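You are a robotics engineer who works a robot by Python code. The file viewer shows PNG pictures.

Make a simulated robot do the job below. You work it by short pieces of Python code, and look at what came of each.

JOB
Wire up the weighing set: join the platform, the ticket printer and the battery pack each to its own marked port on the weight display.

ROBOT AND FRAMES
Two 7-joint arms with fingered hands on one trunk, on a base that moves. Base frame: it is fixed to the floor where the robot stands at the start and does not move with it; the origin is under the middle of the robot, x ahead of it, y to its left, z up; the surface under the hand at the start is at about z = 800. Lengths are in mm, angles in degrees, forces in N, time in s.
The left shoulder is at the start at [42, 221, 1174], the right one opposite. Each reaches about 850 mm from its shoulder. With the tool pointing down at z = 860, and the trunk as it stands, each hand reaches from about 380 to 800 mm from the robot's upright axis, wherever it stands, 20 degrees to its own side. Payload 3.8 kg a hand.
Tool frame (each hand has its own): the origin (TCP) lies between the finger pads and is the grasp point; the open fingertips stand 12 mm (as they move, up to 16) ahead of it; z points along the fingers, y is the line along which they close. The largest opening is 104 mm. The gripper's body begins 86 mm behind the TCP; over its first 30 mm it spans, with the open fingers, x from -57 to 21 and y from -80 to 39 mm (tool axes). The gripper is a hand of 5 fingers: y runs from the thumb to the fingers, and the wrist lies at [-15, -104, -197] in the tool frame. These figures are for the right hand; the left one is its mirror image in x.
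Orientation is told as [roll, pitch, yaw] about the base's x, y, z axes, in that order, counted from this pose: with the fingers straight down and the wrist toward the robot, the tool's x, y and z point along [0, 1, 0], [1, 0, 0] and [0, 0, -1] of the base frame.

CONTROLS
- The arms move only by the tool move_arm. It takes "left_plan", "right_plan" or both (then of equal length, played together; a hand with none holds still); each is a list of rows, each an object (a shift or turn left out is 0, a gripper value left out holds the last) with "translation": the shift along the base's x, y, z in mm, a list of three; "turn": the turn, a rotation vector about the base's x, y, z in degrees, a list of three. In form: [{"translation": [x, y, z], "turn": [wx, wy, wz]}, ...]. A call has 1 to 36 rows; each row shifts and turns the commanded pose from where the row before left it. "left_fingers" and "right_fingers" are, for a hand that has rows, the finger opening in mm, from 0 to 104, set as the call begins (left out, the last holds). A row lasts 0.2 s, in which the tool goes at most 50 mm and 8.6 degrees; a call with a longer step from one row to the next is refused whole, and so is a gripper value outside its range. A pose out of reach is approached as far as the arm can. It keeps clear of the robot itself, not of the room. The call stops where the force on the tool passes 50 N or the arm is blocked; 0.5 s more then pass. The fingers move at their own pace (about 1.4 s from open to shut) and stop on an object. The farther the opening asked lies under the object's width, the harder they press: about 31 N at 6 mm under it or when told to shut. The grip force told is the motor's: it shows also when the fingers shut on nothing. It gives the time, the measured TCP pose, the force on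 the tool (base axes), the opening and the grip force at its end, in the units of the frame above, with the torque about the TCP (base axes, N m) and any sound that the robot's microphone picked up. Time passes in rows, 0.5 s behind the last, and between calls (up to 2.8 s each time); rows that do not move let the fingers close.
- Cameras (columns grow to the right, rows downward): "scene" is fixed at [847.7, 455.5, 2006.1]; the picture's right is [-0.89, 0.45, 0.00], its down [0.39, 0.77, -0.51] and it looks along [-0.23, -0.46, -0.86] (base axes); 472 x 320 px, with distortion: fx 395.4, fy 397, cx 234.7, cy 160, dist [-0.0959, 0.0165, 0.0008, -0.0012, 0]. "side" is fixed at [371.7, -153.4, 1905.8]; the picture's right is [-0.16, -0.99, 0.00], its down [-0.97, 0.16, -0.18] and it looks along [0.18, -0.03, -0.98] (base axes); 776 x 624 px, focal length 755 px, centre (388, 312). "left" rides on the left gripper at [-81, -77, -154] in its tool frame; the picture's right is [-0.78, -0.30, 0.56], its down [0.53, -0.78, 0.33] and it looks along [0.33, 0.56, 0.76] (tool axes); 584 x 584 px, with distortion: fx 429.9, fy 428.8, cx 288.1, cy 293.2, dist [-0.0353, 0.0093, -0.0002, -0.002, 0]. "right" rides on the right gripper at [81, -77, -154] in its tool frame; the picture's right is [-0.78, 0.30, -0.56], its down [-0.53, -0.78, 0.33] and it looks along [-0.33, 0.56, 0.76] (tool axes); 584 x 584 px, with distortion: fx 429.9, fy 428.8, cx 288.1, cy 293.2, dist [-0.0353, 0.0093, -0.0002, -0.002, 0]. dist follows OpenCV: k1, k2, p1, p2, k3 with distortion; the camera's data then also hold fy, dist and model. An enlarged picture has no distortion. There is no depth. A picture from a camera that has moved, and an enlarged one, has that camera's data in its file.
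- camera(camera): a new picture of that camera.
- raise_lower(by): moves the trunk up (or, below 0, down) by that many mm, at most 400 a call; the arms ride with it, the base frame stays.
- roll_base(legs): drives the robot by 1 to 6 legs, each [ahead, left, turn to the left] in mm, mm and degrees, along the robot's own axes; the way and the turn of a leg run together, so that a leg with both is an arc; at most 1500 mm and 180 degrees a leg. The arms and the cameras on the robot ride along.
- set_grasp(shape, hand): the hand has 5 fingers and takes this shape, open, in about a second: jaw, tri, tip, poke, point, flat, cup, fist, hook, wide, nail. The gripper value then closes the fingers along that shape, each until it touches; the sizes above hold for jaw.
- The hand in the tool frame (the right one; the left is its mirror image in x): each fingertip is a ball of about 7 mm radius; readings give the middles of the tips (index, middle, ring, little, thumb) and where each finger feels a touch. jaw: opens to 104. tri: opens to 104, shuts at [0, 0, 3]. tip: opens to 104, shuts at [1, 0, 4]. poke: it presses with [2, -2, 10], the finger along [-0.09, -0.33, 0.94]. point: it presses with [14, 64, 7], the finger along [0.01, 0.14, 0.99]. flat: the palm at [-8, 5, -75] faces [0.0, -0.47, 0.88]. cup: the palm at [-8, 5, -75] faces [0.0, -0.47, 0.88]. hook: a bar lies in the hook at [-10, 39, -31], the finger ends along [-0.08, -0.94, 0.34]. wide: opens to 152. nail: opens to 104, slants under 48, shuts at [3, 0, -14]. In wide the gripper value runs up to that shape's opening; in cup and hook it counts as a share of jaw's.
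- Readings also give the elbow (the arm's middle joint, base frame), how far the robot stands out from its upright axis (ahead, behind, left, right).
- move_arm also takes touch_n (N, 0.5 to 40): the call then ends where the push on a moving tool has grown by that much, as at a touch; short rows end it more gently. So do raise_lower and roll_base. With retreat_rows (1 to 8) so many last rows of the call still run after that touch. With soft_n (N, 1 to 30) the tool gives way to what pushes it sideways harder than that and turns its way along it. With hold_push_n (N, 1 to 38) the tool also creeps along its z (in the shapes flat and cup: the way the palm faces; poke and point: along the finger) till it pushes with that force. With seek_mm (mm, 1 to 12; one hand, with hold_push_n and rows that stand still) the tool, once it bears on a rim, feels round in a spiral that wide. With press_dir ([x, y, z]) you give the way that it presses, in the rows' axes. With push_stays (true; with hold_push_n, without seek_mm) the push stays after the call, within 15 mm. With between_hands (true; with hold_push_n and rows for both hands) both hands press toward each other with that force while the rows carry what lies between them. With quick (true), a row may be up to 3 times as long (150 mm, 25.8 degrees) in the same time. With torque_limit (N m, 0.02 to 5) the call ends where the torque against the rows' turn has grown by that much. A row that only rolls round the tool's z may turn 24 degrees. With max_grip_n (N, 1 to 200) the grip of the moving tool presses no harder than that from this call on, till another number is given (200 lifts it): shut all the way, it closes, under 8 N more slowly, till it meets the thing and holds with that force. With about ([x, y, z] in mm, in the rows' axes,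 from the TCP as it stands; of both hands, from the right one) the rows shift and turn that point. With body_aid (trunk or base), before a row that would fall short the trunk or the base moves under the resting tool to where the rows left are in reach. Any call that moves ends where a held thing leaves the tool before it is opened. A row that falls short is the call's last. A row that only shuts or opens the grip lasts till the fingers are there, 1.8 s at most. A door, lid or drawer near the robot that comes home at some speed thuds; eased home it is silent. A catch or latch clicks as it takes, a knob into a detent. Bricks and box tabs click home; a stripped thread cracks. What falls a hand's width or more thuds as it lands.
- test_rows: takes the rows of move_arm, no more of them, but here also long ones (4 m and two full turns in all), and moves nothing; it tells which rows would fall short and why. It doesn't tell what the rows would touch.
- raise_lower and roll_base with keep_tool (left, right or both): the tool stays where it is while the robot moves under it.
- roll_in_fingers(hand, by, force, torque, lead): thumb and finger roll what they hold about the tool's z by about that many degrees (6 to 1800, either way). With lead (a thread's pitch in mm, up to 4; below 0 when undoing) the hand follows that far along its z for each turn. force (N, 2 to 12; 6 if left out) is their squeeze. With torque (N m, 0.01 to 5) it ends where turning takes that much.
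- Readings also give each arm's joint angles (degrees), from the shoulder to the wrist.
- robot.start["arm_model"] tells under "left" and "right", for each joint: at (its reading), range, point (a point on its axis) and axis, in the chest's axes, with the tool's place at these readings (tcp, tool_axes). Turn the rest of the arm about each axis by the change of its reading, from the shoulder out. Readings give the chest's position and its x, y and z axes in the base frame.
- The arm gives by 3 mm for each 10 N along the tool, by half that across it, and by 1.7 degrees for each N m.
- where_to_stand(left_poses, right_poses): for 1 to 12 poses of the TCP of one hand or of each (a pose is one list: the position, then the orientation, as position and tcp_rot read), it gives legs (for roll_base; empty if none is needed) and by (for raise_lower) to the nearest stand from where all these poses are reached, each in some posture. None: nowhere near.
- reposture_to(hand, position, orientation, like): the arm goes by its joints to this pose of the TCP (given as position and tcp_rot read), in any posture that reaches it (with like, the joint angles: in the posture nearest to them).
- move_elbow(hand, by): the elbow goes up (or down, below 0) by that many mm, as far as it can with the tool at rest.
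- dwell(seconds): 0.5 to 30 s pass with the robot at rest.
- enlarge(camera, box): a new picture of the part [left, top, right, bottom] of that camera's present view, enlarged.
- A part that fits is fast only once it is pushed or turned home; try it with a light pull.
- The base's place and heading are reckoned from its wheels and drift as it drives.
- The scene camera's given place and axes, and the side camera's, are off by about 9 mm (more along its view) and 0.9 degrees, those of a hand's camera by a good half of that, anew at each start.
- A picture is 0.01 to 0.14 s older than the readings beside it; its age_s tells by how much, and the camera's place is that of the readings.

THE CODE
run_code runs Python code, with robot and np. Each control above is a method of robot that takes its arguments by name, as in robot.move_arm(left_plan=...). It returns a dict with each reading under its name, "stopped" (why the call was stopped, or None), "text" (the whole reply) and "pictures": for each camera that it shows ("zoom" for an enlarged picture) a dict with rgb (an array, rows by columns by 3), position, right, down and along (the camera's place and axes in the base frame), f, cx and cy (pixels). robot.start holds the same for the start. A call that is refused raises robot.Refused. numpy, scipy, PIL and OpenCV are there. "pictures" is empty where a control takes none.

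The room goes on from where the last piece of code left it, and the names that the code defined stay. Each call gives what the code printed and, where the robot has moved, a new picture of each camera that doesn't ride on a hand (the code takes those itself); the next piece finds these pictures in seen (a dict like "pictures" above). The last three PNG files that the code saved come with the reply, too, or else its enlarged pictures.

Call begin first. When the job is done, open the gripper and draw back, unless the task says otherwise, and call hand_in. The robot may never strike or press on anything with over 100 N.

Request:
begin()

```text
The code runs in /workdir/runs/start0.
t: 0.0
left_position: [529.5, 139.7, 1138.5]
left_tcp_rot: [0.0, -0.1, -0.1]
left_contact_force: [0.7, -0.1, 0.1]
left_ft_torque: [-0.01, 0.03, 0.02]
left_grip_width: 103.5
left_grasp_force: 0.0
left_shape: jaw
left_fingertips: [[-6.3, 57.8, 2.6], [11.1, 59.2, 3.9], [27.8, 60.0, 0.1], [43.1, 57.0, -18.4], [-0.1, -59.4, 1.8]]
left_joint angles: [84.1, 37.2, -46.9, 106.3, 55.1, -105.9, 49.2]
left_elbow: [284.9, 381.2, 1143.5]
right_position: [519.8, -289.1, 1141.9]
right_tcp_rot: [0.0, 0.0, 0.1]
right_contact_force: [-0.3, 0.5, 0.0]
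right_ft_torque: [0.0, 0.02, 0.03]
right_grip_width: 103.3
right_grasp_force: 0.1
right_shape: jaw
right_fingertips: [[6.2, 58.3, 3.1], [-10.4, 58.7, 3.6], [-28.2, 59.3, -0.3], [-42.5, 56.7, -18.3], [-0.1, -59.1, 2.0]]
right_joint angles: [75.4, 58.1, -34.8, 107.2, -115.3, 98.9, -146.9]
right_elbow: [207.8, -459.7, 1135.5]
trunk travel left (down, up): [-250.0, 206.0]
robot x, y, heading: [0.2, -2.6, 0.2]
stands out: [605.0, 317.0, 459.0, 539.0]
chest position: [4.3, -0.2, 1177.2]
chest axes: [[0.9936, 0.0, -0.113], [0.0, 1.0, 0.0], [0.113, 0.0, 0.9936]]
at 0 s; pictures: scene, side
```

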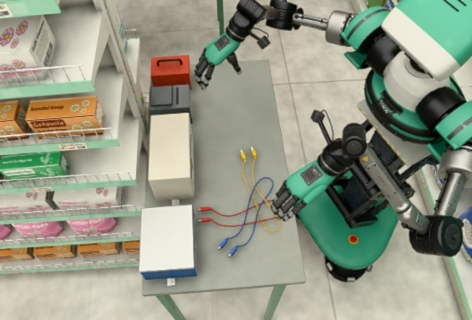

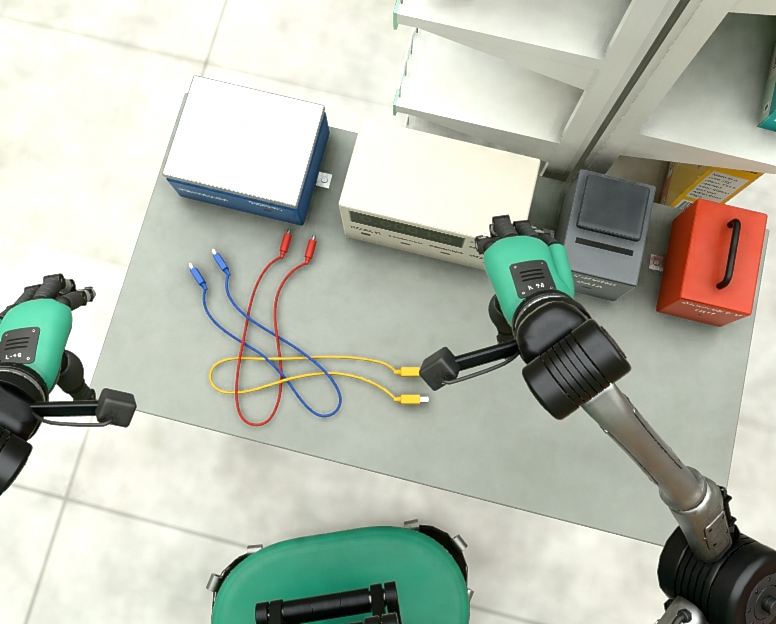

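```python
from PIL import Image
import json
def save(p,name): Image.fromarray(np.asarray(p['rgb']).astype(np.uint8)).save(name)
print(robot.start.keys())
print(robot.start['arm_model'])
for c in ['left','right']:
    r=robot.camera(camera=c); p=r['pictures'][c]; save(p,c+'.png'); print({k:v for k,v in p.items() if k!='rgb'})
r=robot.enlarge(camera='side',box=[150,60,560,330]); p=r['pictures']['zoom']; save(p,'z.png');print({k:v for k,v in p.items() if k!='rgb'}, p['rgb'].shape)
```

```text
dict_keys(['stopped', 'text', 't', 'left_position', 'left_tcp_rot', 'left_contact_force', 'left_ft_torque', 'left_grip_width', 'left_grasp_force', 'left_shape', 'left_fingertips', 'left_joint angles', 'left_elbow', 'right_position', 'right_tcp_rot', 'right_contact_force', 'right_ft_torque', 'right_grip_width', 'right_grasp_force', 'right_shape', 'right_fingertips', 'right_joint angles', 'right_elbow', 'trunk travel left (down, up)', 'robot x, y, heading', 'stands out', 'chest position', 'chest axes', 'pictures', 'arm_model'])
{'left': {'at': [84.07, 37.23, -46.91, 106.28, 55.14, -105.91, 49.18], 'range': [[-66.0, 170.0], [-23.0, 147.0], [-147.0, 147.0], [2.0, 144.0], [-164.0, 164.0], [-115.0, 115.0], [-172.0, 172.0]], 'point': [[39.7, 152.1, 0.2], [39.7, 221.1, 0.2], [109.0, 274.2, -7.0], [286.0, 380.6, -5.0], [340.8, 316.6, 64.2], [400.5, 154.3, 205.1], [438.3, 154.3, 165.2]], 'axis': [[0.0, -1.0, 0.0], [0.1031, 0.0, 0.9947], [-0.7919, -0.6051, 0.0821], [0.3359, -0.5439, -0.769], [-0.2675, 0.7277, -0.6316], [-0.5491, -0.6538, -0.5206], [-0.6881, 0.0001, 0.7256]], 'slides': [False, False, False, False, False, False, False], 'tcp': [526.5, 139.3, 20.9], 'tool_axes': [[0.0, 1.0, -0.0002], [0.9936, 0.0001, 0.1129], [0.1129, -0.0002, -0.9936]]}, 'right': {'at': [75.42, 58.13, -34.81, 107.2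, -115.25, 98.91, -146.94], 'range': [[-66.0, 170.0], [-23.0, 147.0], [-147.0, 147.0], [2.0, 144.0], [-164.0, 164.0], [-115.0, 115.0], [-172.0, 172.0]], 'point': [[39.7, -152.0, 0.2], [39.7, -221.1, 0.2], [84.4, -295.5, -11.4], [208.9, -460.1, -18.6], [281.1, -424.9, 55.1], [391.4, -304.7, 207.2], [429.2, -304.7, 167.3]], 'axis': [[0.0, -1.0, 0.0], [-0.2514, 0.0, -0.9679], [0.511, -0.8492, -0.1327], [-0.5313, -0.4335, 0.7278], [0.4944, 0.5391, 0.6819], [-0.3956, 0.8381, -0.3757], [0.6882, -0.0005, -0.7256]], 'slides': [False, False, False, False, False, False, False], 'tcp': [517.4, -289.8, 23.0], 'tool_axes': [[0.0003, 1.0, -0.0003], [0.9936, -0.0003, 0.1129], [0.1129, -0.0004, -0.9936]]}}
{'position': array([ 450.9,   58.2, 1293.4]), 'right': array([-0.2962, -0.7761, -0.5567]), 'down': array([-0.777 ,  0.5348, -0.3322]), 'along': array([ 0.5556,  0.3341, -0.7614]), 'f': 429.9, 'cx': 288.1, 'cy': 293.2, 'fy': 428.8, 'dist': array([-0.0353,  0.0093, -0.0002, -0.002 ,  0.    ]), 'model': 'radial', 'age_s': 0.101}
{'position': array([ 443.6, -209.2, 1297.6]), 'right': array([ 0.2947, -0.7765,  0.5569]), 'down': array([-0.7767, -0.5341, -0.3337]), 'along': array([ 0.5566, -0.3342, -0.7605]), 'f': 429.9, 'cx': 288.1, 'cy': 293.2, 'fy': 428.8, 'dist': array([-0.0353,  0.0093, -0.0002, -0.002 ,  0.    ]), 'model': 'radial', 'age_s': 0.07}
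{'position': array([ 371.7, -153.4, 1905.8]), 'right': array([-0.1634, -0.9866,  0.    ]), 'down': array([-0.9703,  0.1607, -0.181 ]), 'along': array([ 0.1786, -0.0296, -0.9835]), 'f': 1429.6, 'cx': 450.5, 'cy': 533.4, 'age_s': 0.091} (624, 776, 3)
at 0 s; pictures: left.png, right.png, z.png
```

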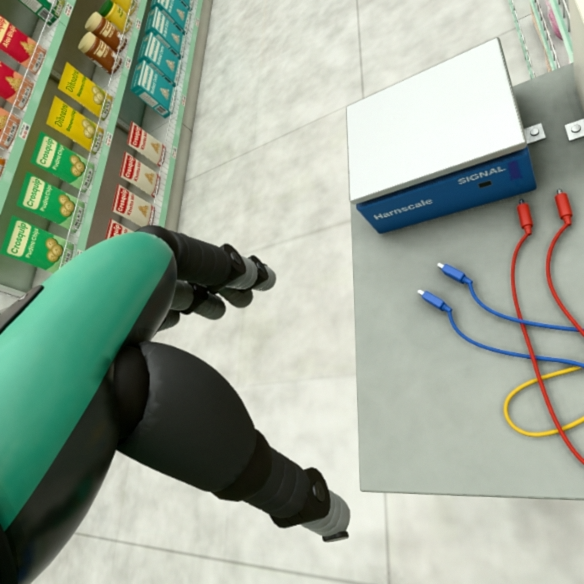

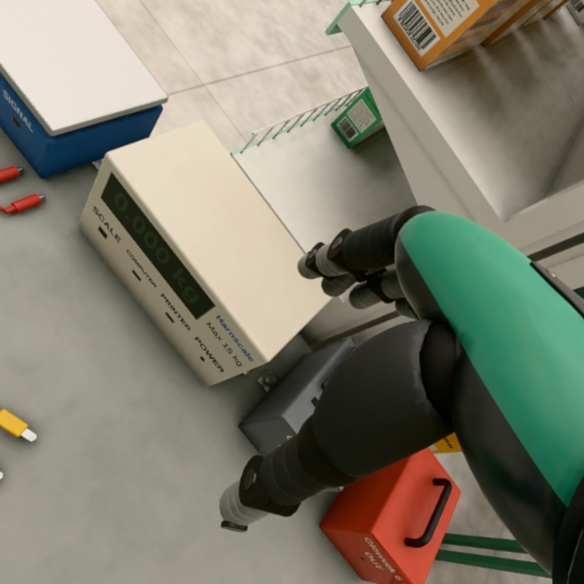

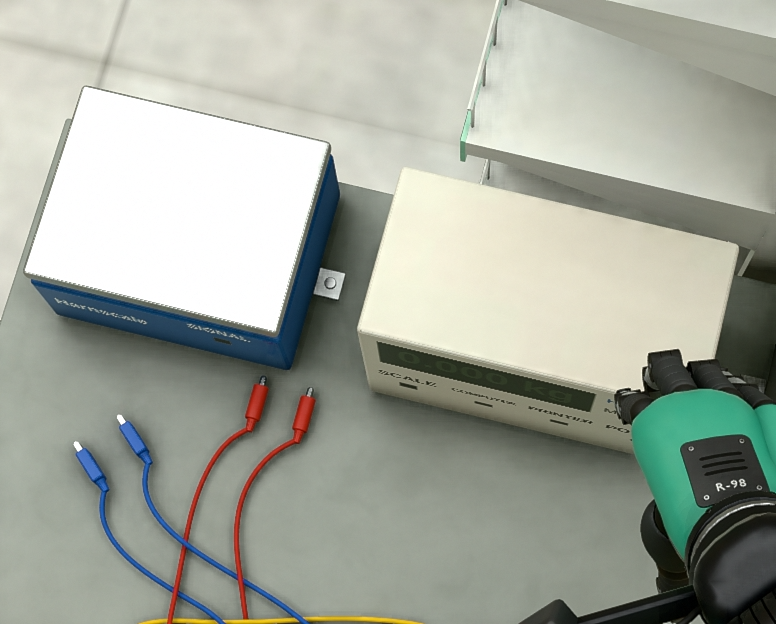

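```python
def zoom(cam,box,name):
    r=robot.enlarge(camera=cam,box=box); p=r['pictures']['zoom']; save(p,name); return p
a=zoom('right',[70,170,270,400],'a.png')
b=zoom('left',[400,140,584,340],'b.png')
c=zoom('side',[180,220,450,435],'c.png')
```

```text
at 0 s; pictures: a.png, b.png, c.png
```

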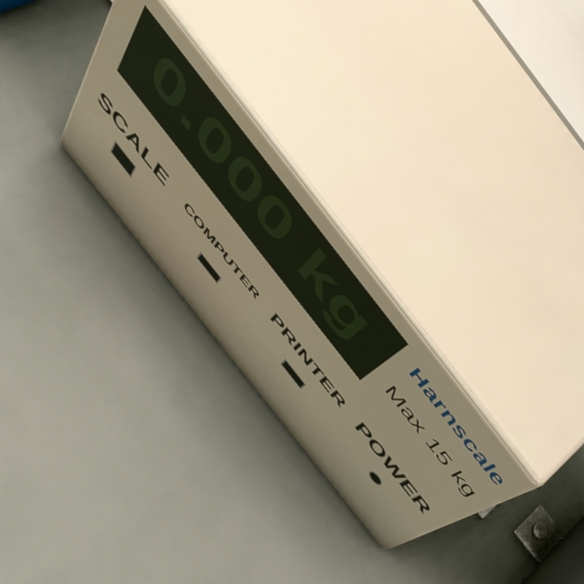

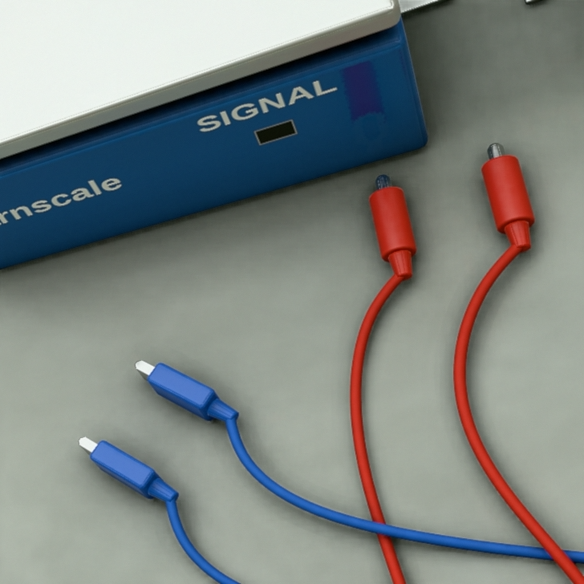

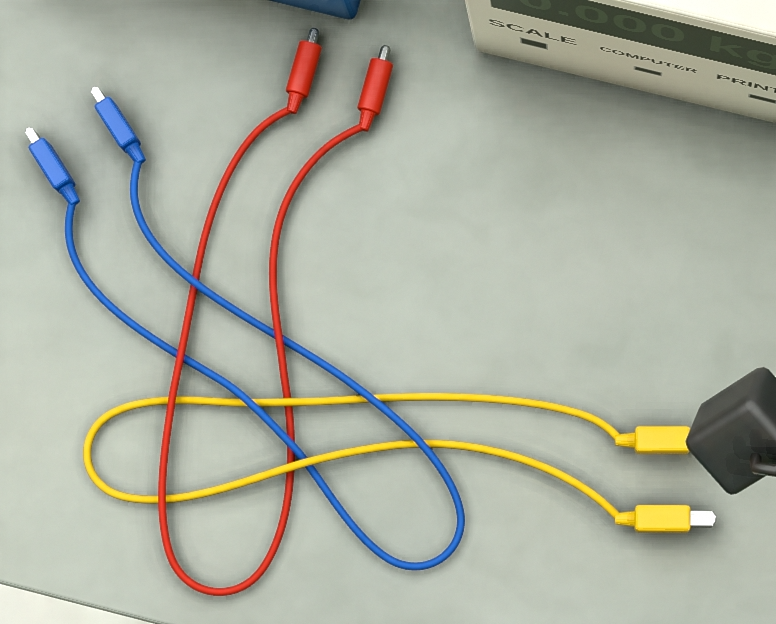

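```python
import cv2
from scipy.spatial.transform import Rotation as Rot
np.set_printoptions(precision=1,suppress=True)
def K(p): return np.array([[p['f'],0,p['cx']],[0,p.get('fy',p['f']),p['cy']],[0,0,1.]])
def Rc(p):
    M=np.array([p['right'],p['down'],p['along']],float).T
    u,s,v=np.linalg.svd(M); return u@v
def ray(p,uv):
    d=p.get('dist',None)
    d=np.zeros(5) if d is None else np.array(d,float)
    n=cv2.undistortPoints(np.array(uv,float).reshape(1,1,2),K(p),d).ravel()
    v=Rc(p)@np.array([n[0],n[1],1]); return np.array(p['position'],float),v/np.linalg.norm(v)
def onz(p,uv,z):
    o,v=ray(p,uv); return o+v*(z-o[2])/v[2]
def onplane(p,uv,P,n):
    o,v=ray(p,uv); return o+v*np.dot(np.array(P)-o,n)/np.dot(v,n)
def proj(p,X):
    d=p.get('dist',None)
    d=np.zeros(5) if d is None else np.array(d,float)
    Xc=(np.atleast_2d(X)-p['position'])@Rc(p)
    return cv2.projectPoints(Xc.astype(float),np.zeros(3),np.zeros(3),K(p),d)[0].reshape(-1,2).squeeze()
def tri(obs):
    A=np.zeros((3,3));b=np.zeros(3);rs=[ray(p,uv) for p,uv in obs]
    for o,v in rs:
        M=np.eye(3)-np.outer(v,v);A+=M;b+=M@o
    X=np.linalg.solve(A,b)
    return X,[round(float(np.linalg.norm(np.cross(X-o,v))),1) for o,v in rs]
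S0=robot.start['pictures']['side']; SC0=robot.start['pictures']['scene']
for n,uv,z in [('tab fl',(93,397),800),('tab front',(660,545),800),('tab back r',(765,250),800),('plat fl',(180,197),800),('plat fr',(303,225),800),('disp fl',(345,237),800),('disp fr',(484,268),800),('prn fr',(617,299),800),('bat fl',(657,313),800),('bat fr',(720,326),800),
  ('red1',(286,243),805),('red2',(310,248),805),('blue1',(197,277),805),('blue2',(221,263),805),('yel1',(410,371),805),('yel2',(410,399),805)]:
    print(n,onz(S0,uv,z))
print(tri([(a,(122,160)),(c,(534,44))]),tri([(a,(209,268)),(c,(648,71))]))
print(tri([(b,(392,222)),(c,(303,67))]),tri([(b,(122,466)),(c,(50,162))]))
print(robot.start['text'])
```

```text
tab fl [518.4 258.4 800. ]
tab front [ 180.6 -510.1  800. ]
tab back r [ 573.4 -764.4  800. ]
plat fl [801.2  98.4 800. ]
plat fr [726.3 -81.1 800. ]
disp fl [ 697.2 -141.2  800. ]
disp fr [ 615.3 -340.2  800. ]
prn fr [ 536.1 -527.3  800. ]
bat fl [ 505.6 -581.4  800. ]
bat fr [ 471.2 -669.1  800. ]
red1 [701.  -52.1 805. ]
red2 [687.4 -86.7 805. ]
blue1 [670.7  86.4 805. ]
blue2 [686.2  48.4 805. ]
yel1 [ 479.9 -203.9  805. ]
yel2 [ 439.7 -197.   805. ]
(array([ 669.3, -173.8,  895.5]), [2.6, 2.6]) (array([ 642.1, -223.4,  910.8]), [1.2, 1.2])
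(array([714.7, -45.3, 781.7]), [6.5, 6.5]) (array([683. ,  95.5, 784.3]), [6.5, 6.5])
t: 0.0
left_position: [529.5, 139.7, 1138.5]
left_tcp_rot: [0.0, -0.1, -0.1]
left_contact_force: [0.7, -0.1, 0.1]
left_ft_torque: [-0.01, 0.03, 0.02]
left_grip_width: 103.5
left_grasp_force: 0.0
left_shape: jaw
left_fingertips: [[-6.3, 57.8, 2.6], [11.1, 59.2, 3.9], [27.8, 60.0, 0.1], [43.1, 57.0, -18.4], [-0.1, -59.4, 1.8]]
left_joint angles: [84.1, 37.2, -46.9, 106.3, 55.1, -105.9, 49.2]
left_elbow: [284.9, 381.2, 1143.5]
right_position: [519.8, -289.1, 1141.9]
right_tcp_rot: [0.0, 0.0, 0.1]
right_contact_force: [-0.3, 0.5, 0.0]
right_ft_torque: [0.0, 0.02, 0.03]
right_grip_width: 103.3
right_grasp_force: 0.1
right_shape: jaw
right_fingertips: [[6.2, 58.3, 3.1], [-10.4, 58.7, 3.6], [-28.2, 59.3, -0.3], [-42.5, 56.7, -18.3], [-0.1, -59.1, 2.0]]
right_joint angles: [75.4, 58.1, -34.8, 107.2, -115.3, 98.9, -146.9]
right_elbow: [207.8, -459.7, 1135.5]
trunk travel left (down, up): [-250.0, 206.0]
robot x, y, heading: [0.2, -2.6, 0.2]
stands out: [605.0, 317.0, 459.0, 539.0]
chest position: [4.3, -0.2, 1177.2]
chest axes: [[0.9936, 0.0, -0.113], [0.0, 1.0, 0.0], [0.113, 0.0, 0.9936]]
at 0 s; pictures: none, as the robot has not moved
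```

```python
R0=np.array([[0,1,0],[1,0,0],[0,0,-1.]]).T
ST={'r':robot.start}
def upd(r):
    if 'left_position' in r: ST['r']=r
    return r
def rot2R(e): return Rot.from_euler('xyz',e,degrees=True).as_matrix()@R0
def R2rot(R): return Rot.from_matrix(R@R0.T).as_euler('xyz',degrees=True)
def pose(h,r=None):
    r=r or ST['r']; return np.array(r[h+'_position'],float),rot2R(r[h+'_tcp_rot'])
def rv(v): return Rot.from_rotvec(np.array(v,float),degrees=True).as_matrix()
def mkrows(p0,Ra,p1,Rb,step=40,astep=7,nmin=1):
    d=np.array(p1,float)-p0; w=Rot.from_matrix(Rb@Ra.T).as_rotvec(degrees=True)
    n=max(nmin,int(np.ceil(np.linalg.norm(d)/step)),int(np.ceil(np.linalg.norm(w)/astep)))
    return [{'translation':(d/n).tolist(),'turn':(w/n).tolist()} for _ in range(n)]
def brief(r,h):
    print(h,'t',r['t'],'pos',r[h+'_position'],'rot',r[h+'_tcp_rot'],'F',r[h+'_contact_force'],'T',r[h+'_ft_torque'],'w',r[h+'_grip_width'],'g',r[h+'_grasp_force'],'J',r[h+'_joint angles'],'stop:',r['stopped'])
    for k in r:
        if 'sound' in k or 'touch' in k or 'heard' in k: print('  ',k,r[k])
def go(h,p,R=None,step=40,astep=7,fing=None,quiet=False,**kw):
    p0,Ra=pose(h); R=Ra if R is None else R
    rows=mkrows(p0,Ra,p,R,step,astep)
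    for i in range(0,len(rows),36):
        a={h+'_plan':rows[i:i+36]}
        if fing is not None: a[h+'_fingers']=fing
        r=upd(robot.move_arm(**a,**kw))
        if r['stopped']: break
    if not quiet or r['stopped']: brief(r,h)
    return r
def test(h,p,R,step=40):
    p0,Ra=pose(h); rows=mkrows(p0,Ra,p,R,step)
    return robot.test_rows(**{h+'_plan':rows[:36]})['text']
CAMP={'right':np.array([81,-77,-154.]),'left':np.array([-81,-77,-154.])}
CAMA={'right':np.array([-.33,.56,.76]),'left':np.array([.33,.56,.76])}
def lookpose(h,cam,tgt,Rref):
    a=Rref@CAMA[h]; a/=np.linalg.norm(a); d=np.array(tgt,float)-cam; d/=np.linalg.norm(d)
    ax=np.cross(a,d); ang=np.degrees(np.arctan2(np.linalg.norm(ax),a@d))
    R=rv(ax/np.linalg.norm(ax)*ang)@Rref
    return np.array(cam,float)-R@CAMP[h],R
PICS={}
def shot(c,name):
    r=upd(robot.camera(camera=c)); p=r['pictures'][c]; 
    if c in('left','right'): p['tcp']=pose(c); p['hand']=c
    PICS[name]=p; save(p,name+'.png'); return p
TH=np.radians(-23.7); U=np.array([np.cos(TH),np.sin(TH),0]); V=np.array([-np.sin(TH),np.cos(TH),0]); Z=np.array([0,0,1.])
def T(u,v,z): return u*U+v*V+z*Z
def uvz(p): p=np.array(p); return np.array([p@U,p@V,p[2]])
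p,R=lookpose('right',T(450,-250,1080),T(700,-300,850),rot2R([0,0,-10]))
print(p,uvz(p),R2rot(R)); print(test('right',p,R))
p2,R2=lookpose('left',T(400,230,1100),T(570,230,800),rot2R([0,0,-40]))
print(p2,uvz(p2),R2rot(R2)); print(test('left',p2,R2))
print(robot.camera(camera='left').keys())
```

```text
[ 397.1 -505.6  939.6] [ 566.8 -303.3  939.6] [-1.2 -7.8 -7.3]
every row is in reach
right fingertips at the last pose, as now bent (base frame): [[455.0, -508.0, 945.0], [454.0, -525.0, 944.0], [452.0, -542.0, 949.0], [445.0, -556.0, 967.0], [340.0, -499.0, 930.0]]
[534.3  45.4 925.4] [471.  256.3 925.4] [-10.9   6.9 -45.2]
every row is in reach
left fingertips at the last pose, as now bent (base frame): [[569.0, 0.0, 918.0], [581.0, 11.0, 913.0], [594.0, 22.0, 914.0], [607.0, 36.0, 930.0], [492.0, 86.0, 932.0]]
dict_keys(['stopped', 'text', 'taken', 'pictures'])
at 0 s; pictures: scene, side
```

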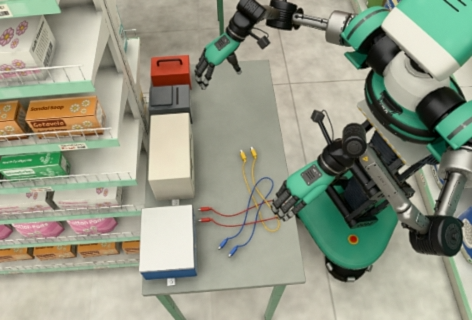

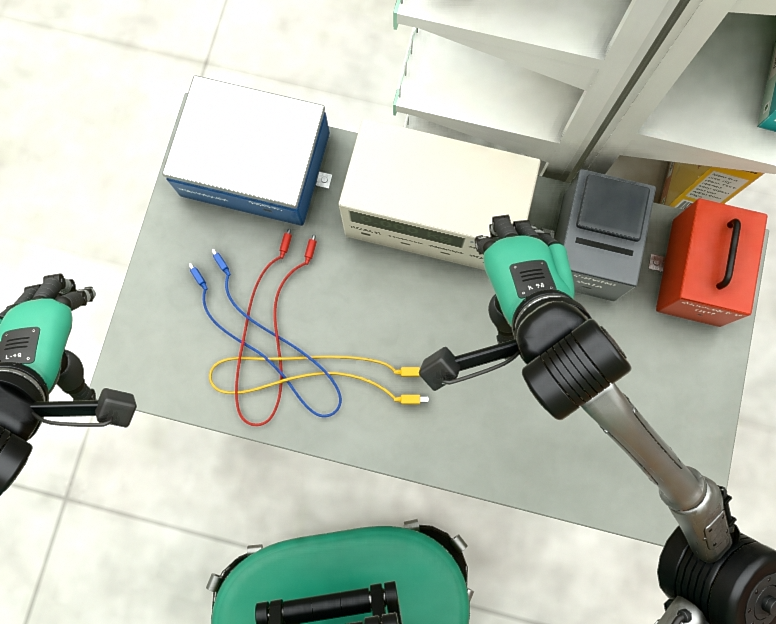

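```python
p,R=lookpose('right',T(420,-260,1080),T(680,-400,860),rot2R([0,0,-10]))
print(uvz(p),R2rot(R))
go('right',p,R)
p2,R2=lookpose('left',T(420,230,1130),T(560,300,800),rot2R([0,0,-30]))
print(uvz(p2),R2rot(R2))
go('left',p2,R2)
shot('right','r1');shot('left','l1')
print(ST['r']['text'])
```

```text
[ 529.  -356.1  957.1] [-11.9  -7.4 -15.3]
right t 2.5 pos [341.2, -537.7, 954.9] rot [-11.9, -7.5, -15.6] F [0.0, -0.2, 0.4] T [-0.02, -0.01, -0.01] w 103.7 g 0.1 J [55.6, 128.1, -72.5, 130.2, -129.9, 30.8, -128.1] stop: None
[463.6 286.8 953.7] [ -7.1  13.5 -30.2]
left t 4.0 pos [537.4, 76.6, 953.5] rot [-7.3, 13.5, -30.1] F [-0.6, 0.4, 0.7] T [0.02, 0.01, 0.0] w 103.9 g 0.0 J [68.0, 31.8, -53.3, 92.3, 63.8, -85.7, 21.1] stop: None
t: 4.0
left_position: [537.4, 76.6, 953.5]
left_tcp_rot: [-7.3, 13.5, -30.1]
left_contact_force: [-0.6, 0.4, 0.7]
left_ft_torque: [0.02, 0.01, 0.0]
left_grip_width: 103.9
left_grasp_force: 0.0
left_shape: jaw
left_fingertips: [[-6.3, 57.8, 2.6], [11.1, 59.2, 3.9], [27.8, 60.0, 0.1], [43.1, 57.0, -18.4], [-0.1, -59.4, 1.8]]
left_joint angles: [68.0, 31.8, -53.3, 92.3, 63.8, -85.7, 21.1]
left_elbow: [277.9, 356.3, 1067.2]
right_position: [340.9, -537.4, 955.0]
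right_tcp_rot: [-11.9, -7.5, -15.6]
right_contact_force: [0.6, -0.3, 0.3]
right_ft_torque: [0.02, 0.05, -0.01]
right_grip_width: 103.7
right_grasp_force: 0.0
right_shape: jaw
right_fingertips: [[6.2, 58.3, 3.1], [-10.4, 58.7, 3.6], [-28.2, 59.3, -0.3], [-42.5, 56.7, -18.3], [-0.1, -59.1, 2.0]]
right_joint angles: [55.6, 127.9, -72.6, 130.1, -130.2, 31.0, -127.9]
right_elbow: [-71.6, -470.2, 1284.0]
left joints allow a turn about the tool's z of: [90.0, -130.0]
trunk travel left (down, up): [-250.0, 206.0]
robot x, y, heading: [0.2, -2.6, 0.2]
stands out: [621.0, 317.0, 434.0, 598.0]
chest position: [2.0, -0.4, 1178.4]
chest axes: [[0.9937, 0.0, -0.1116], [0.0, 1.0, 0.0], [0.1116, 0.0, 0.9937]]
at 4 s; pictures: scene, side, r1.png, l1.png
```

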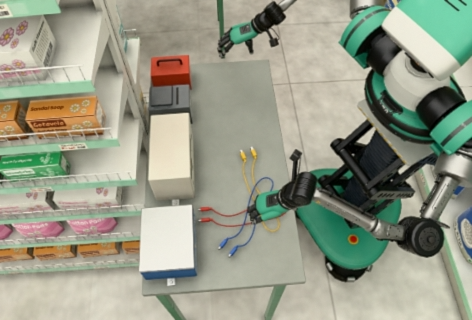

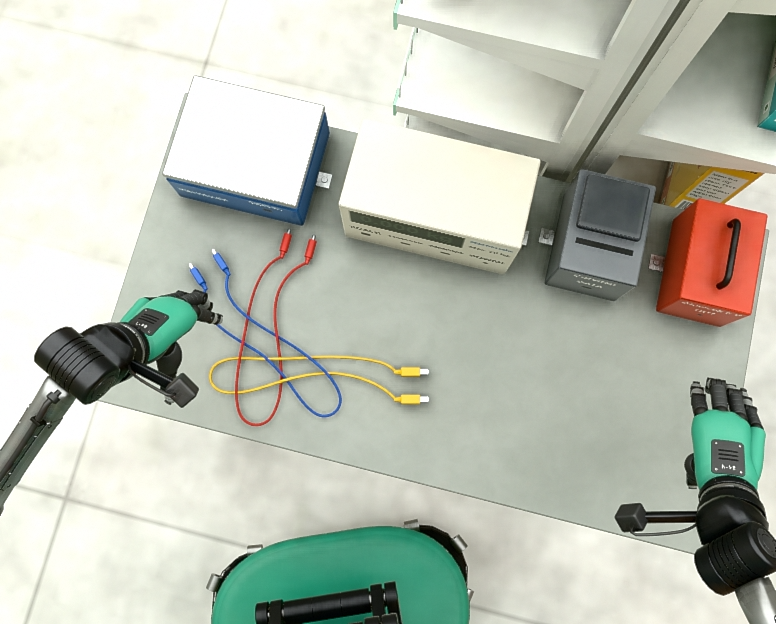

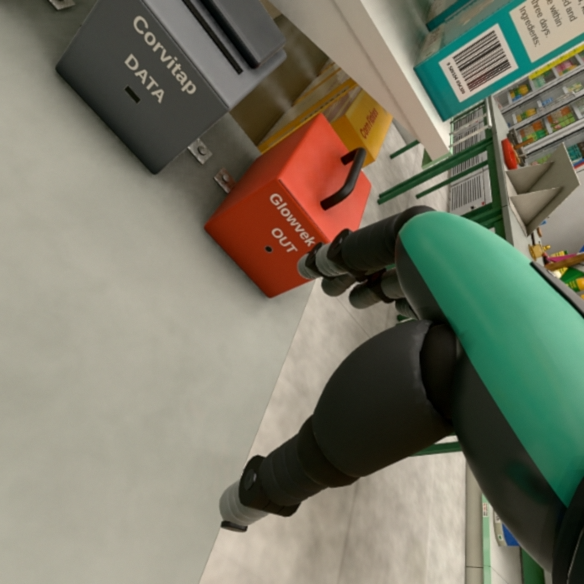

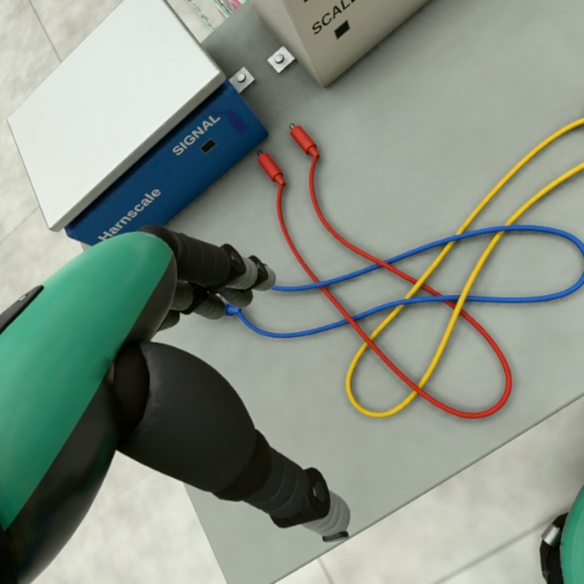

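```python
PICS['l1z']=zoom('left',[300,210,540,450],'a.png')
PICS['r1z']=zoom('right',[50,20,330,300],'b.png')
PICS['s1z']=zoom('side',[330,190,590,310],'c.png')
S1=seen['side']; SC1=seen['scene']
```

```text
at 4 s; pictures: a.png, b.png, c.png
```

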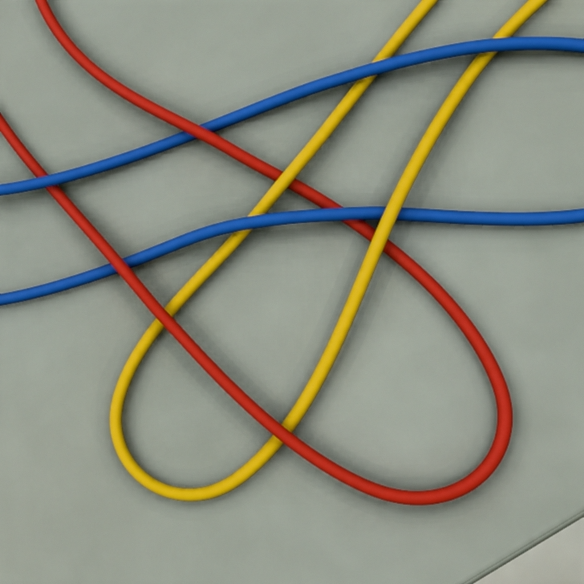

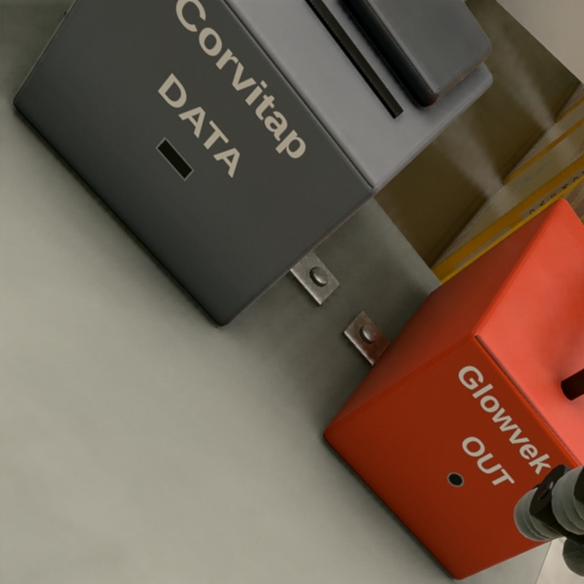

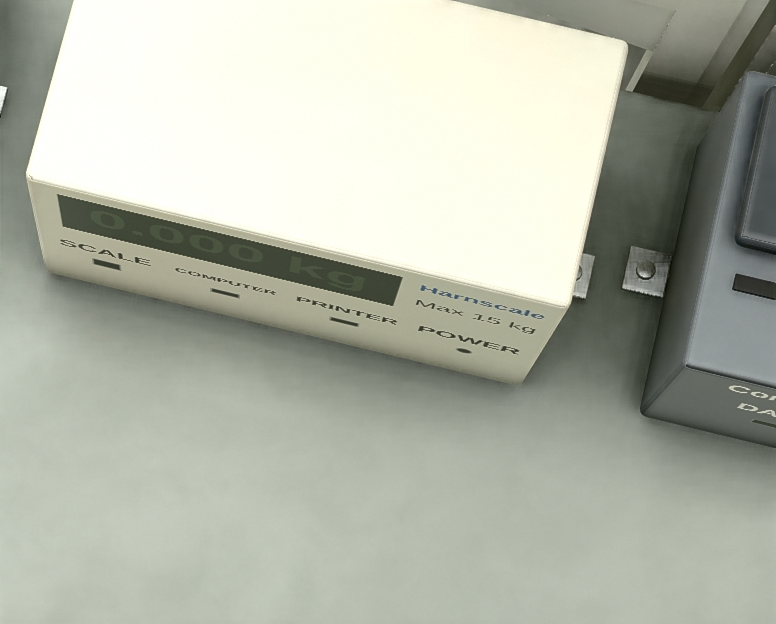

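```python
def zoomat(cam,X,half,name):
    r=robot.camera(camera=cam); p=r['pictures'][cam]
    uv=proj(p,X); H,W=p['rgb'].shape[:2]
    hw=half*W/H
    cx=min(max(uv[0],hw),W-hw); cy=min(max(uv[1],half),H-half)
    z=robot.enlarge(camera=cam,box=[int(cx-hw),int(cy-half),int(cx+hw),int(cy+half)])['pictures']['zoom']
    if cam in('left','right'): z['tcp']=pose(cam); z['hand']=cam
    PICS[name]=z; save(z,name+'.png'); return z
go('left',[590,170,930],rot2R([0,10,-20]))
go('right',[400,-330,930],rot2R([0,15,15]))
zoomat('left',[685,75,795],70,'lb1'); zoomat('right',[460,-210,795],70,'ry1'); zoomat('side',[680,66,800],52,'sb1')
```

```text
left t 5.3 pos [589.9, 170.2, 928.6] rot [0.3, 10.0, -20.1] F [-0.6, -0.3, 0.7] T [0.01, 0.02, -0.02] w 103.9 g 0.0 J [66.4, 38.1, -52.5, 87.5, 56.6, -79.7, 17.6] stop: None
right t 7.0 pos [401.3, -331.4, 931.4] rot [0.0, 15.0, 15.2] F [-1.1, -0.6, -1.0] T [-0.01, 0.04, 0.0] w 103.7 g 0.1 J [43.4, 91.3, -41.6, 124.1, -99.2, 64.8, -159.9] stop: None
at 7 s; pictures: scene, side, lb1.png, ry1.png, sb1.png
```

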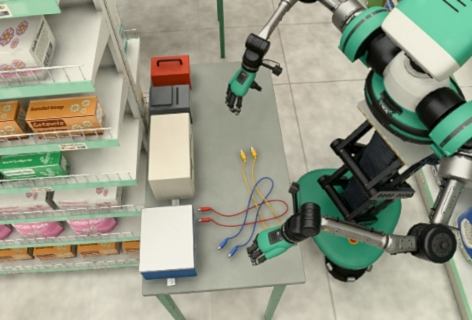

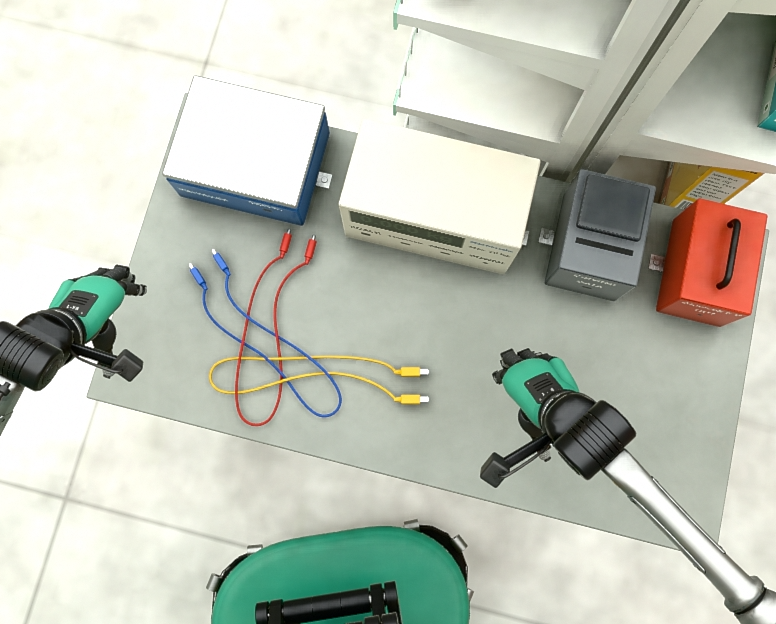

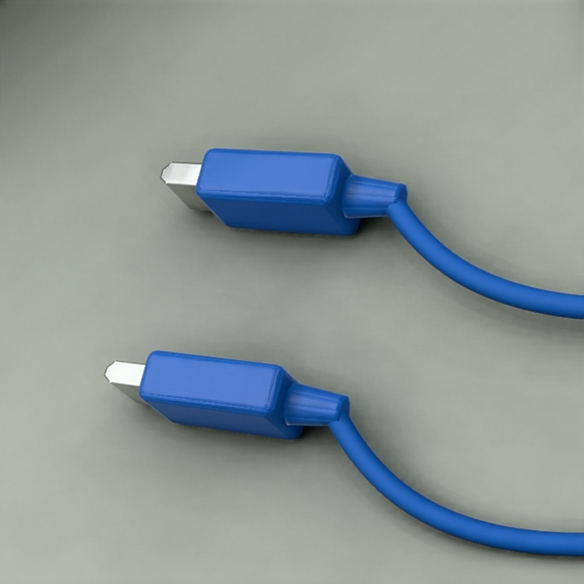

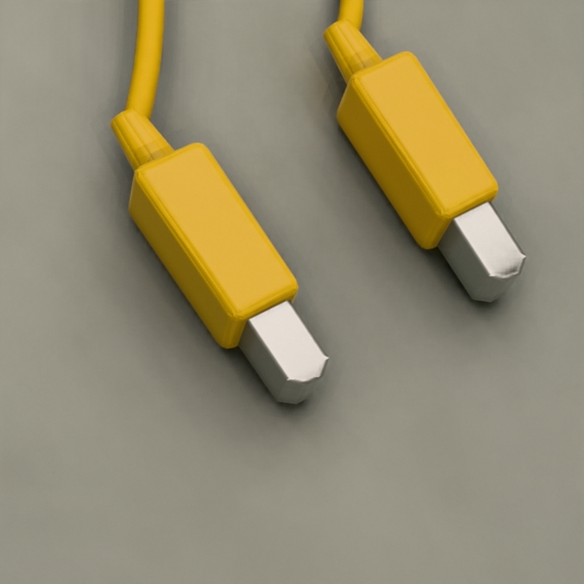

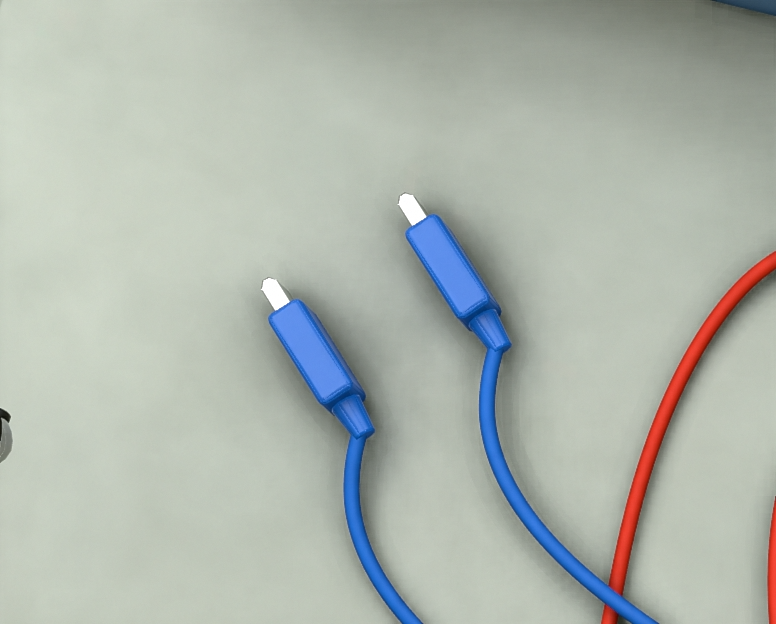

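```python
def fing(h,w,n=1,**kw):
    return upd(robot.move_arm(**{h+'_plan':[{'translation':[0,0,0]}]*n,h+'_fingers':w},**kw))
ims=[]
for s in ['tri','tip','nail']:
    r=upd(robot.set_grasp(shape=s,hand='right'))
    for w in [40,18,10]:
        r=fing('right',w); print(s,w,r['right_grip_width'],r['right_fingertips'],r['right_position'])
        if w==18: ims.append(robot.camera(camera='right')['pictures']['right']['rgb'])
Image.fromarray(np.hstack(ims).astype(np.uint8)).save('a.png')
```

```text
tri 40 40.0 [[8.9, 27.1, 4.4], [-8.9, 26.6, 3.6], [-25.2, -7.2, -55.0], [-35.9, -7.8, -61.6], [-0.5, -27.8, 3.4]] [400.3, -331.5, 931.2]
tri 18 16.6 [[8.5, 15.2, 4.0], [-9.1, 14.8, 3.1], [-25.2, -7.2, -55.0], [-35.9, -7.8, -61.6], [1.2, -15.0, 3.0]] [400.3, -331.6, 931.2]
tri 10 6.4 [[8.4, 11.2, 3.4], [-9.8, 10.7, 4.4], [-25.2, -7.2, -55.0], [-35.9, -7.8, -61.6], [-0.1, -12.1, 2.8]] [400.3, -331.6, 931.2]
tip 40 36.4 [[0.6, 23.9, 4.2], [-8.4, -2.2, -47.2], [-25.2, -7.2, -55.0], [-35.9, -7.8, -61.6], [1.0, -26.3, 2.8]] [400.3, -331.6, 931.2]
tip 18 17.4 [[1.3, 13.8, 4.1], [-8.7, -3.8, -47.3], [-25.2, -7.2, -55.0], [-35.9, -7.8, -61.6], [-0.3, -16.0, 3.2]] [400.3, -331.6, 931.2]
tip 10 10.6 [[0.7, 10.7, 2.5], [-9.0, -4.2, -47.1], [-25.5, -6.7, -56.3], [-36.7, -8.6, -62.6], [0.0, -9.8, 1.1]] [400.3, -331.6, 931.2]
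nail 40 40.6 [[1.7, 27.6, -14.1], [-9.3, -3.9, -46.9], [-24.8, -6.7, -54.3], [-36.3, -6.8, -61.8], [1.9, -27.0, -15.2]] [400.3, -331.6, 931.2]
nail 18 18.1 [[2.9, 15.8, -13.6], [-9.3, -3.9, -46.9], [-24.8, -6.7, -54.3], [-36.6, -7.8, -62.1], [2.0, -16.1, -15.1]] [400.3, -331.6, 931.2]
nail 10 8.9 [[3.0, 12.1, -13.8], [-9.0, -3.9, -47.8], [-25.2, -7.4, -56.1], [-36.6, -7.8, -62.1], [3.2, -12.7, -14.7]] [400.3, -331.6, 931.2]
at 23 s; pictures: scene, side, a.png
```

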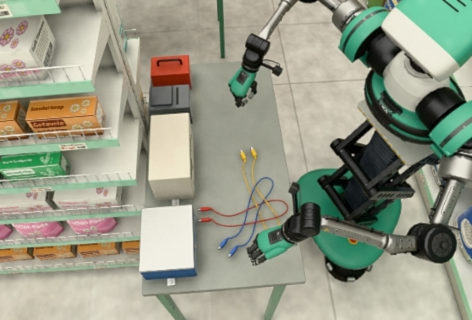

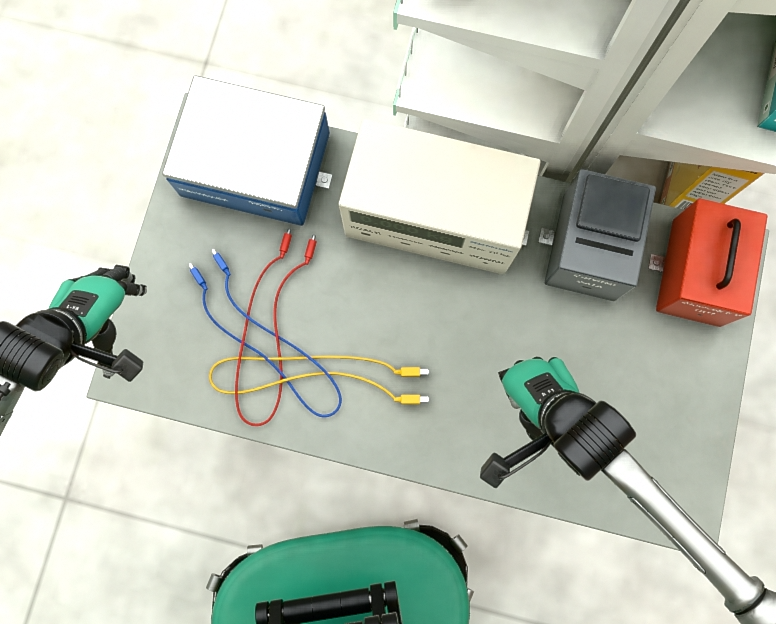

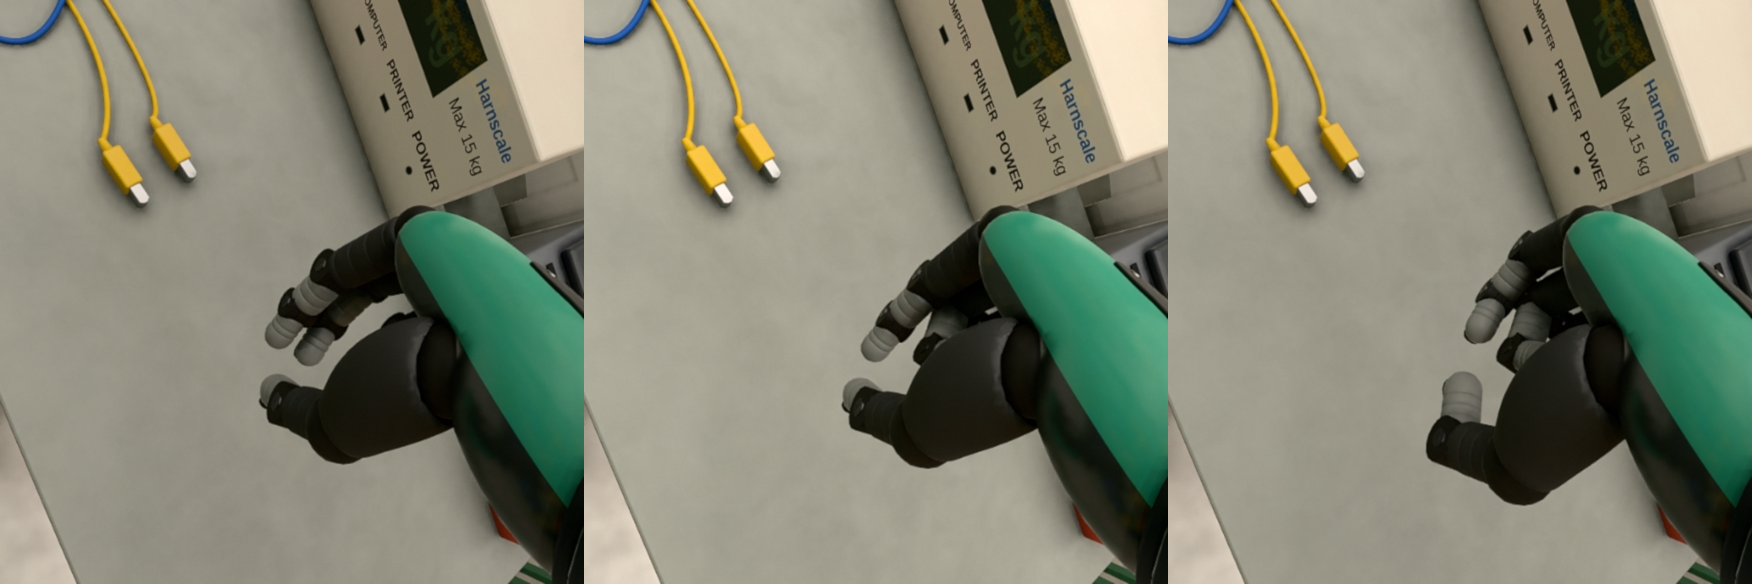

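```python
import time
from scipy.optimize import least_squares
AM=robot.start['arm_model']
def fk(h,q):
    m=AM[h]; p=np.array(m['tcp']); R=np.array(m['tool_axes']).T; el=np.array(m['point'][3])
    for i in range(6,-1,-1):
        Q=rv(np.array(m['axis'][i])/np.linalg.norm(m['axis'][i])*(q[i]-m['at'][i])); c=np.array(m['point'][i])
        p=c+Q@(p-c); R=Q@R
        if i<3: el=c+Q@(el-c)
    return p,R,el
def chest(r=None):
    r=r or ST['r']; return np.array(r['chest position']),np.array(r['chest axes']).T
for h in ['left','right']:
    p,R,el=fk(h,ST['r'][h+'_joint angles']); c,C=chest(); print(c+C@p,pose(h)[0],R2rot(C@R),c+C@el,ST['r'][h+'_elbow'])
for n in ['r1','l1']:
    p=PICS[n]; t,R=p['tcp']; print(R.T@(p['position']-t)); print(np.round(R.T@Rc(p),4).tolist())
for n in ['ry1','lb1']:
    p=PICS[n]; t,R=p['tcp']; print(R.T@(p['position']-t)); print(np.round(R.T@Rc(p),4).tolist())
def topview(p,name,z=803,ur=(340,760),vr=(-480,470),s=1.3,marks=()):
    us=np.arange(ur[1],ur[0],-1/s); vs=np.arange(vr[1],vr[0],-1/s)
    VV,UU=np.meshgrid(vs,us); X=UU[...,None]*U+VV[...,None]*V+z*Z
    uv=proj(p,X.reshape(-1,3)).reshape(X.shape[0],X.shape[1],2).astype(np.float32)
    im=cv2.remap(np.asarray(p['rgb']).astype(np.uint8),uv[...,0],uv[...,1],cv2.INTER_CUBIC)
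    g=50 if s<3 else 10
    for u in range(int(np.ceil(ur[0]/g))*g,int(ur[1]),g):
        y=int((ur[1]-u)*s); cv2.line(im,(0,y),(8,y),(0,0,0)); cv2.putText(im,str(u),(10,y+4),0,0.4,(0,0,0))
        for v in range(int(np.ceil(vr[0]/g))*g,int(vr[1]),g): cv2.circle(im,(int((vr[1]-v)*s),y),1,(0,0,0),-1)
    for v in range(int(np.ceil(vr[0]/g))*g,int(vr[1]),g):
        x=int((vr[1]-v)*s); cv2.putText(im,str(v),(x-12,im.shape[0]-4),0,0.4,(0,0,0))
    Image.fromarray(im).save(name); return im
topview(seen['side'],'top.png')
for uv in [(340,527),(215,590),(465,560),(410,523),(255,548)]: print(uvz(onz(S1,uv,300)),onz(S1,uv,300))
```

```text
[588.5 167.9 929.7] [589.9 170.  928.5] [  0.4  10.  -20.1] [ 261.9  381.7 1066.5] [262.8, 383.6, 1065.5]
[ 399.6 -332.4  930.4] [ 400.3 -331.6  931.2] [ 0.1 15.1 15.1] [  66.5 -514.5 1175.8] [69.4, -512.5, 1175.6]
[  80.4  -77.1 -154. ]
[[-0.7761, -0.5356, -0.3328], [0.2969, -0.7761, 0.5564], [-0.5563, 0.333, 0.7614]]
[ -82.8  -78.9 -153.6]
[[-0.7753, 0.5355, 0.3348], [-0.297, -0.777, 0.555], [0.5574, 0.3309, 0.7615]]
[  80.8  -77.9 -154. ]
[[-0.7758, -0.535, -0.3347], [0.2971, -0.7776, 0.5542], [-0.5567, 0.3305, 0.7621]]
[ -82.9  -77.9 -155.8]
[[-0.7756, 0.5358, 0.3336], [-0.2962, -0.7757, 0.5573], [0.5574, 0.3334, 0.7604]]
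[228.9  66.6 300. ] [236.4 -31.1 300. ]
[ 47.4 280.  300. ] [155.9 237.3 300. ]
[ 229.  -197.1  300. ] [ 130.5 -272.6  300. ]
[272.1 -70.8 300. ] [ 220.7 -174.3  300. ]
[145.9 224.2 300. ] [223.8 146.7 300. ]
at 23 s; pictures: top.png
```

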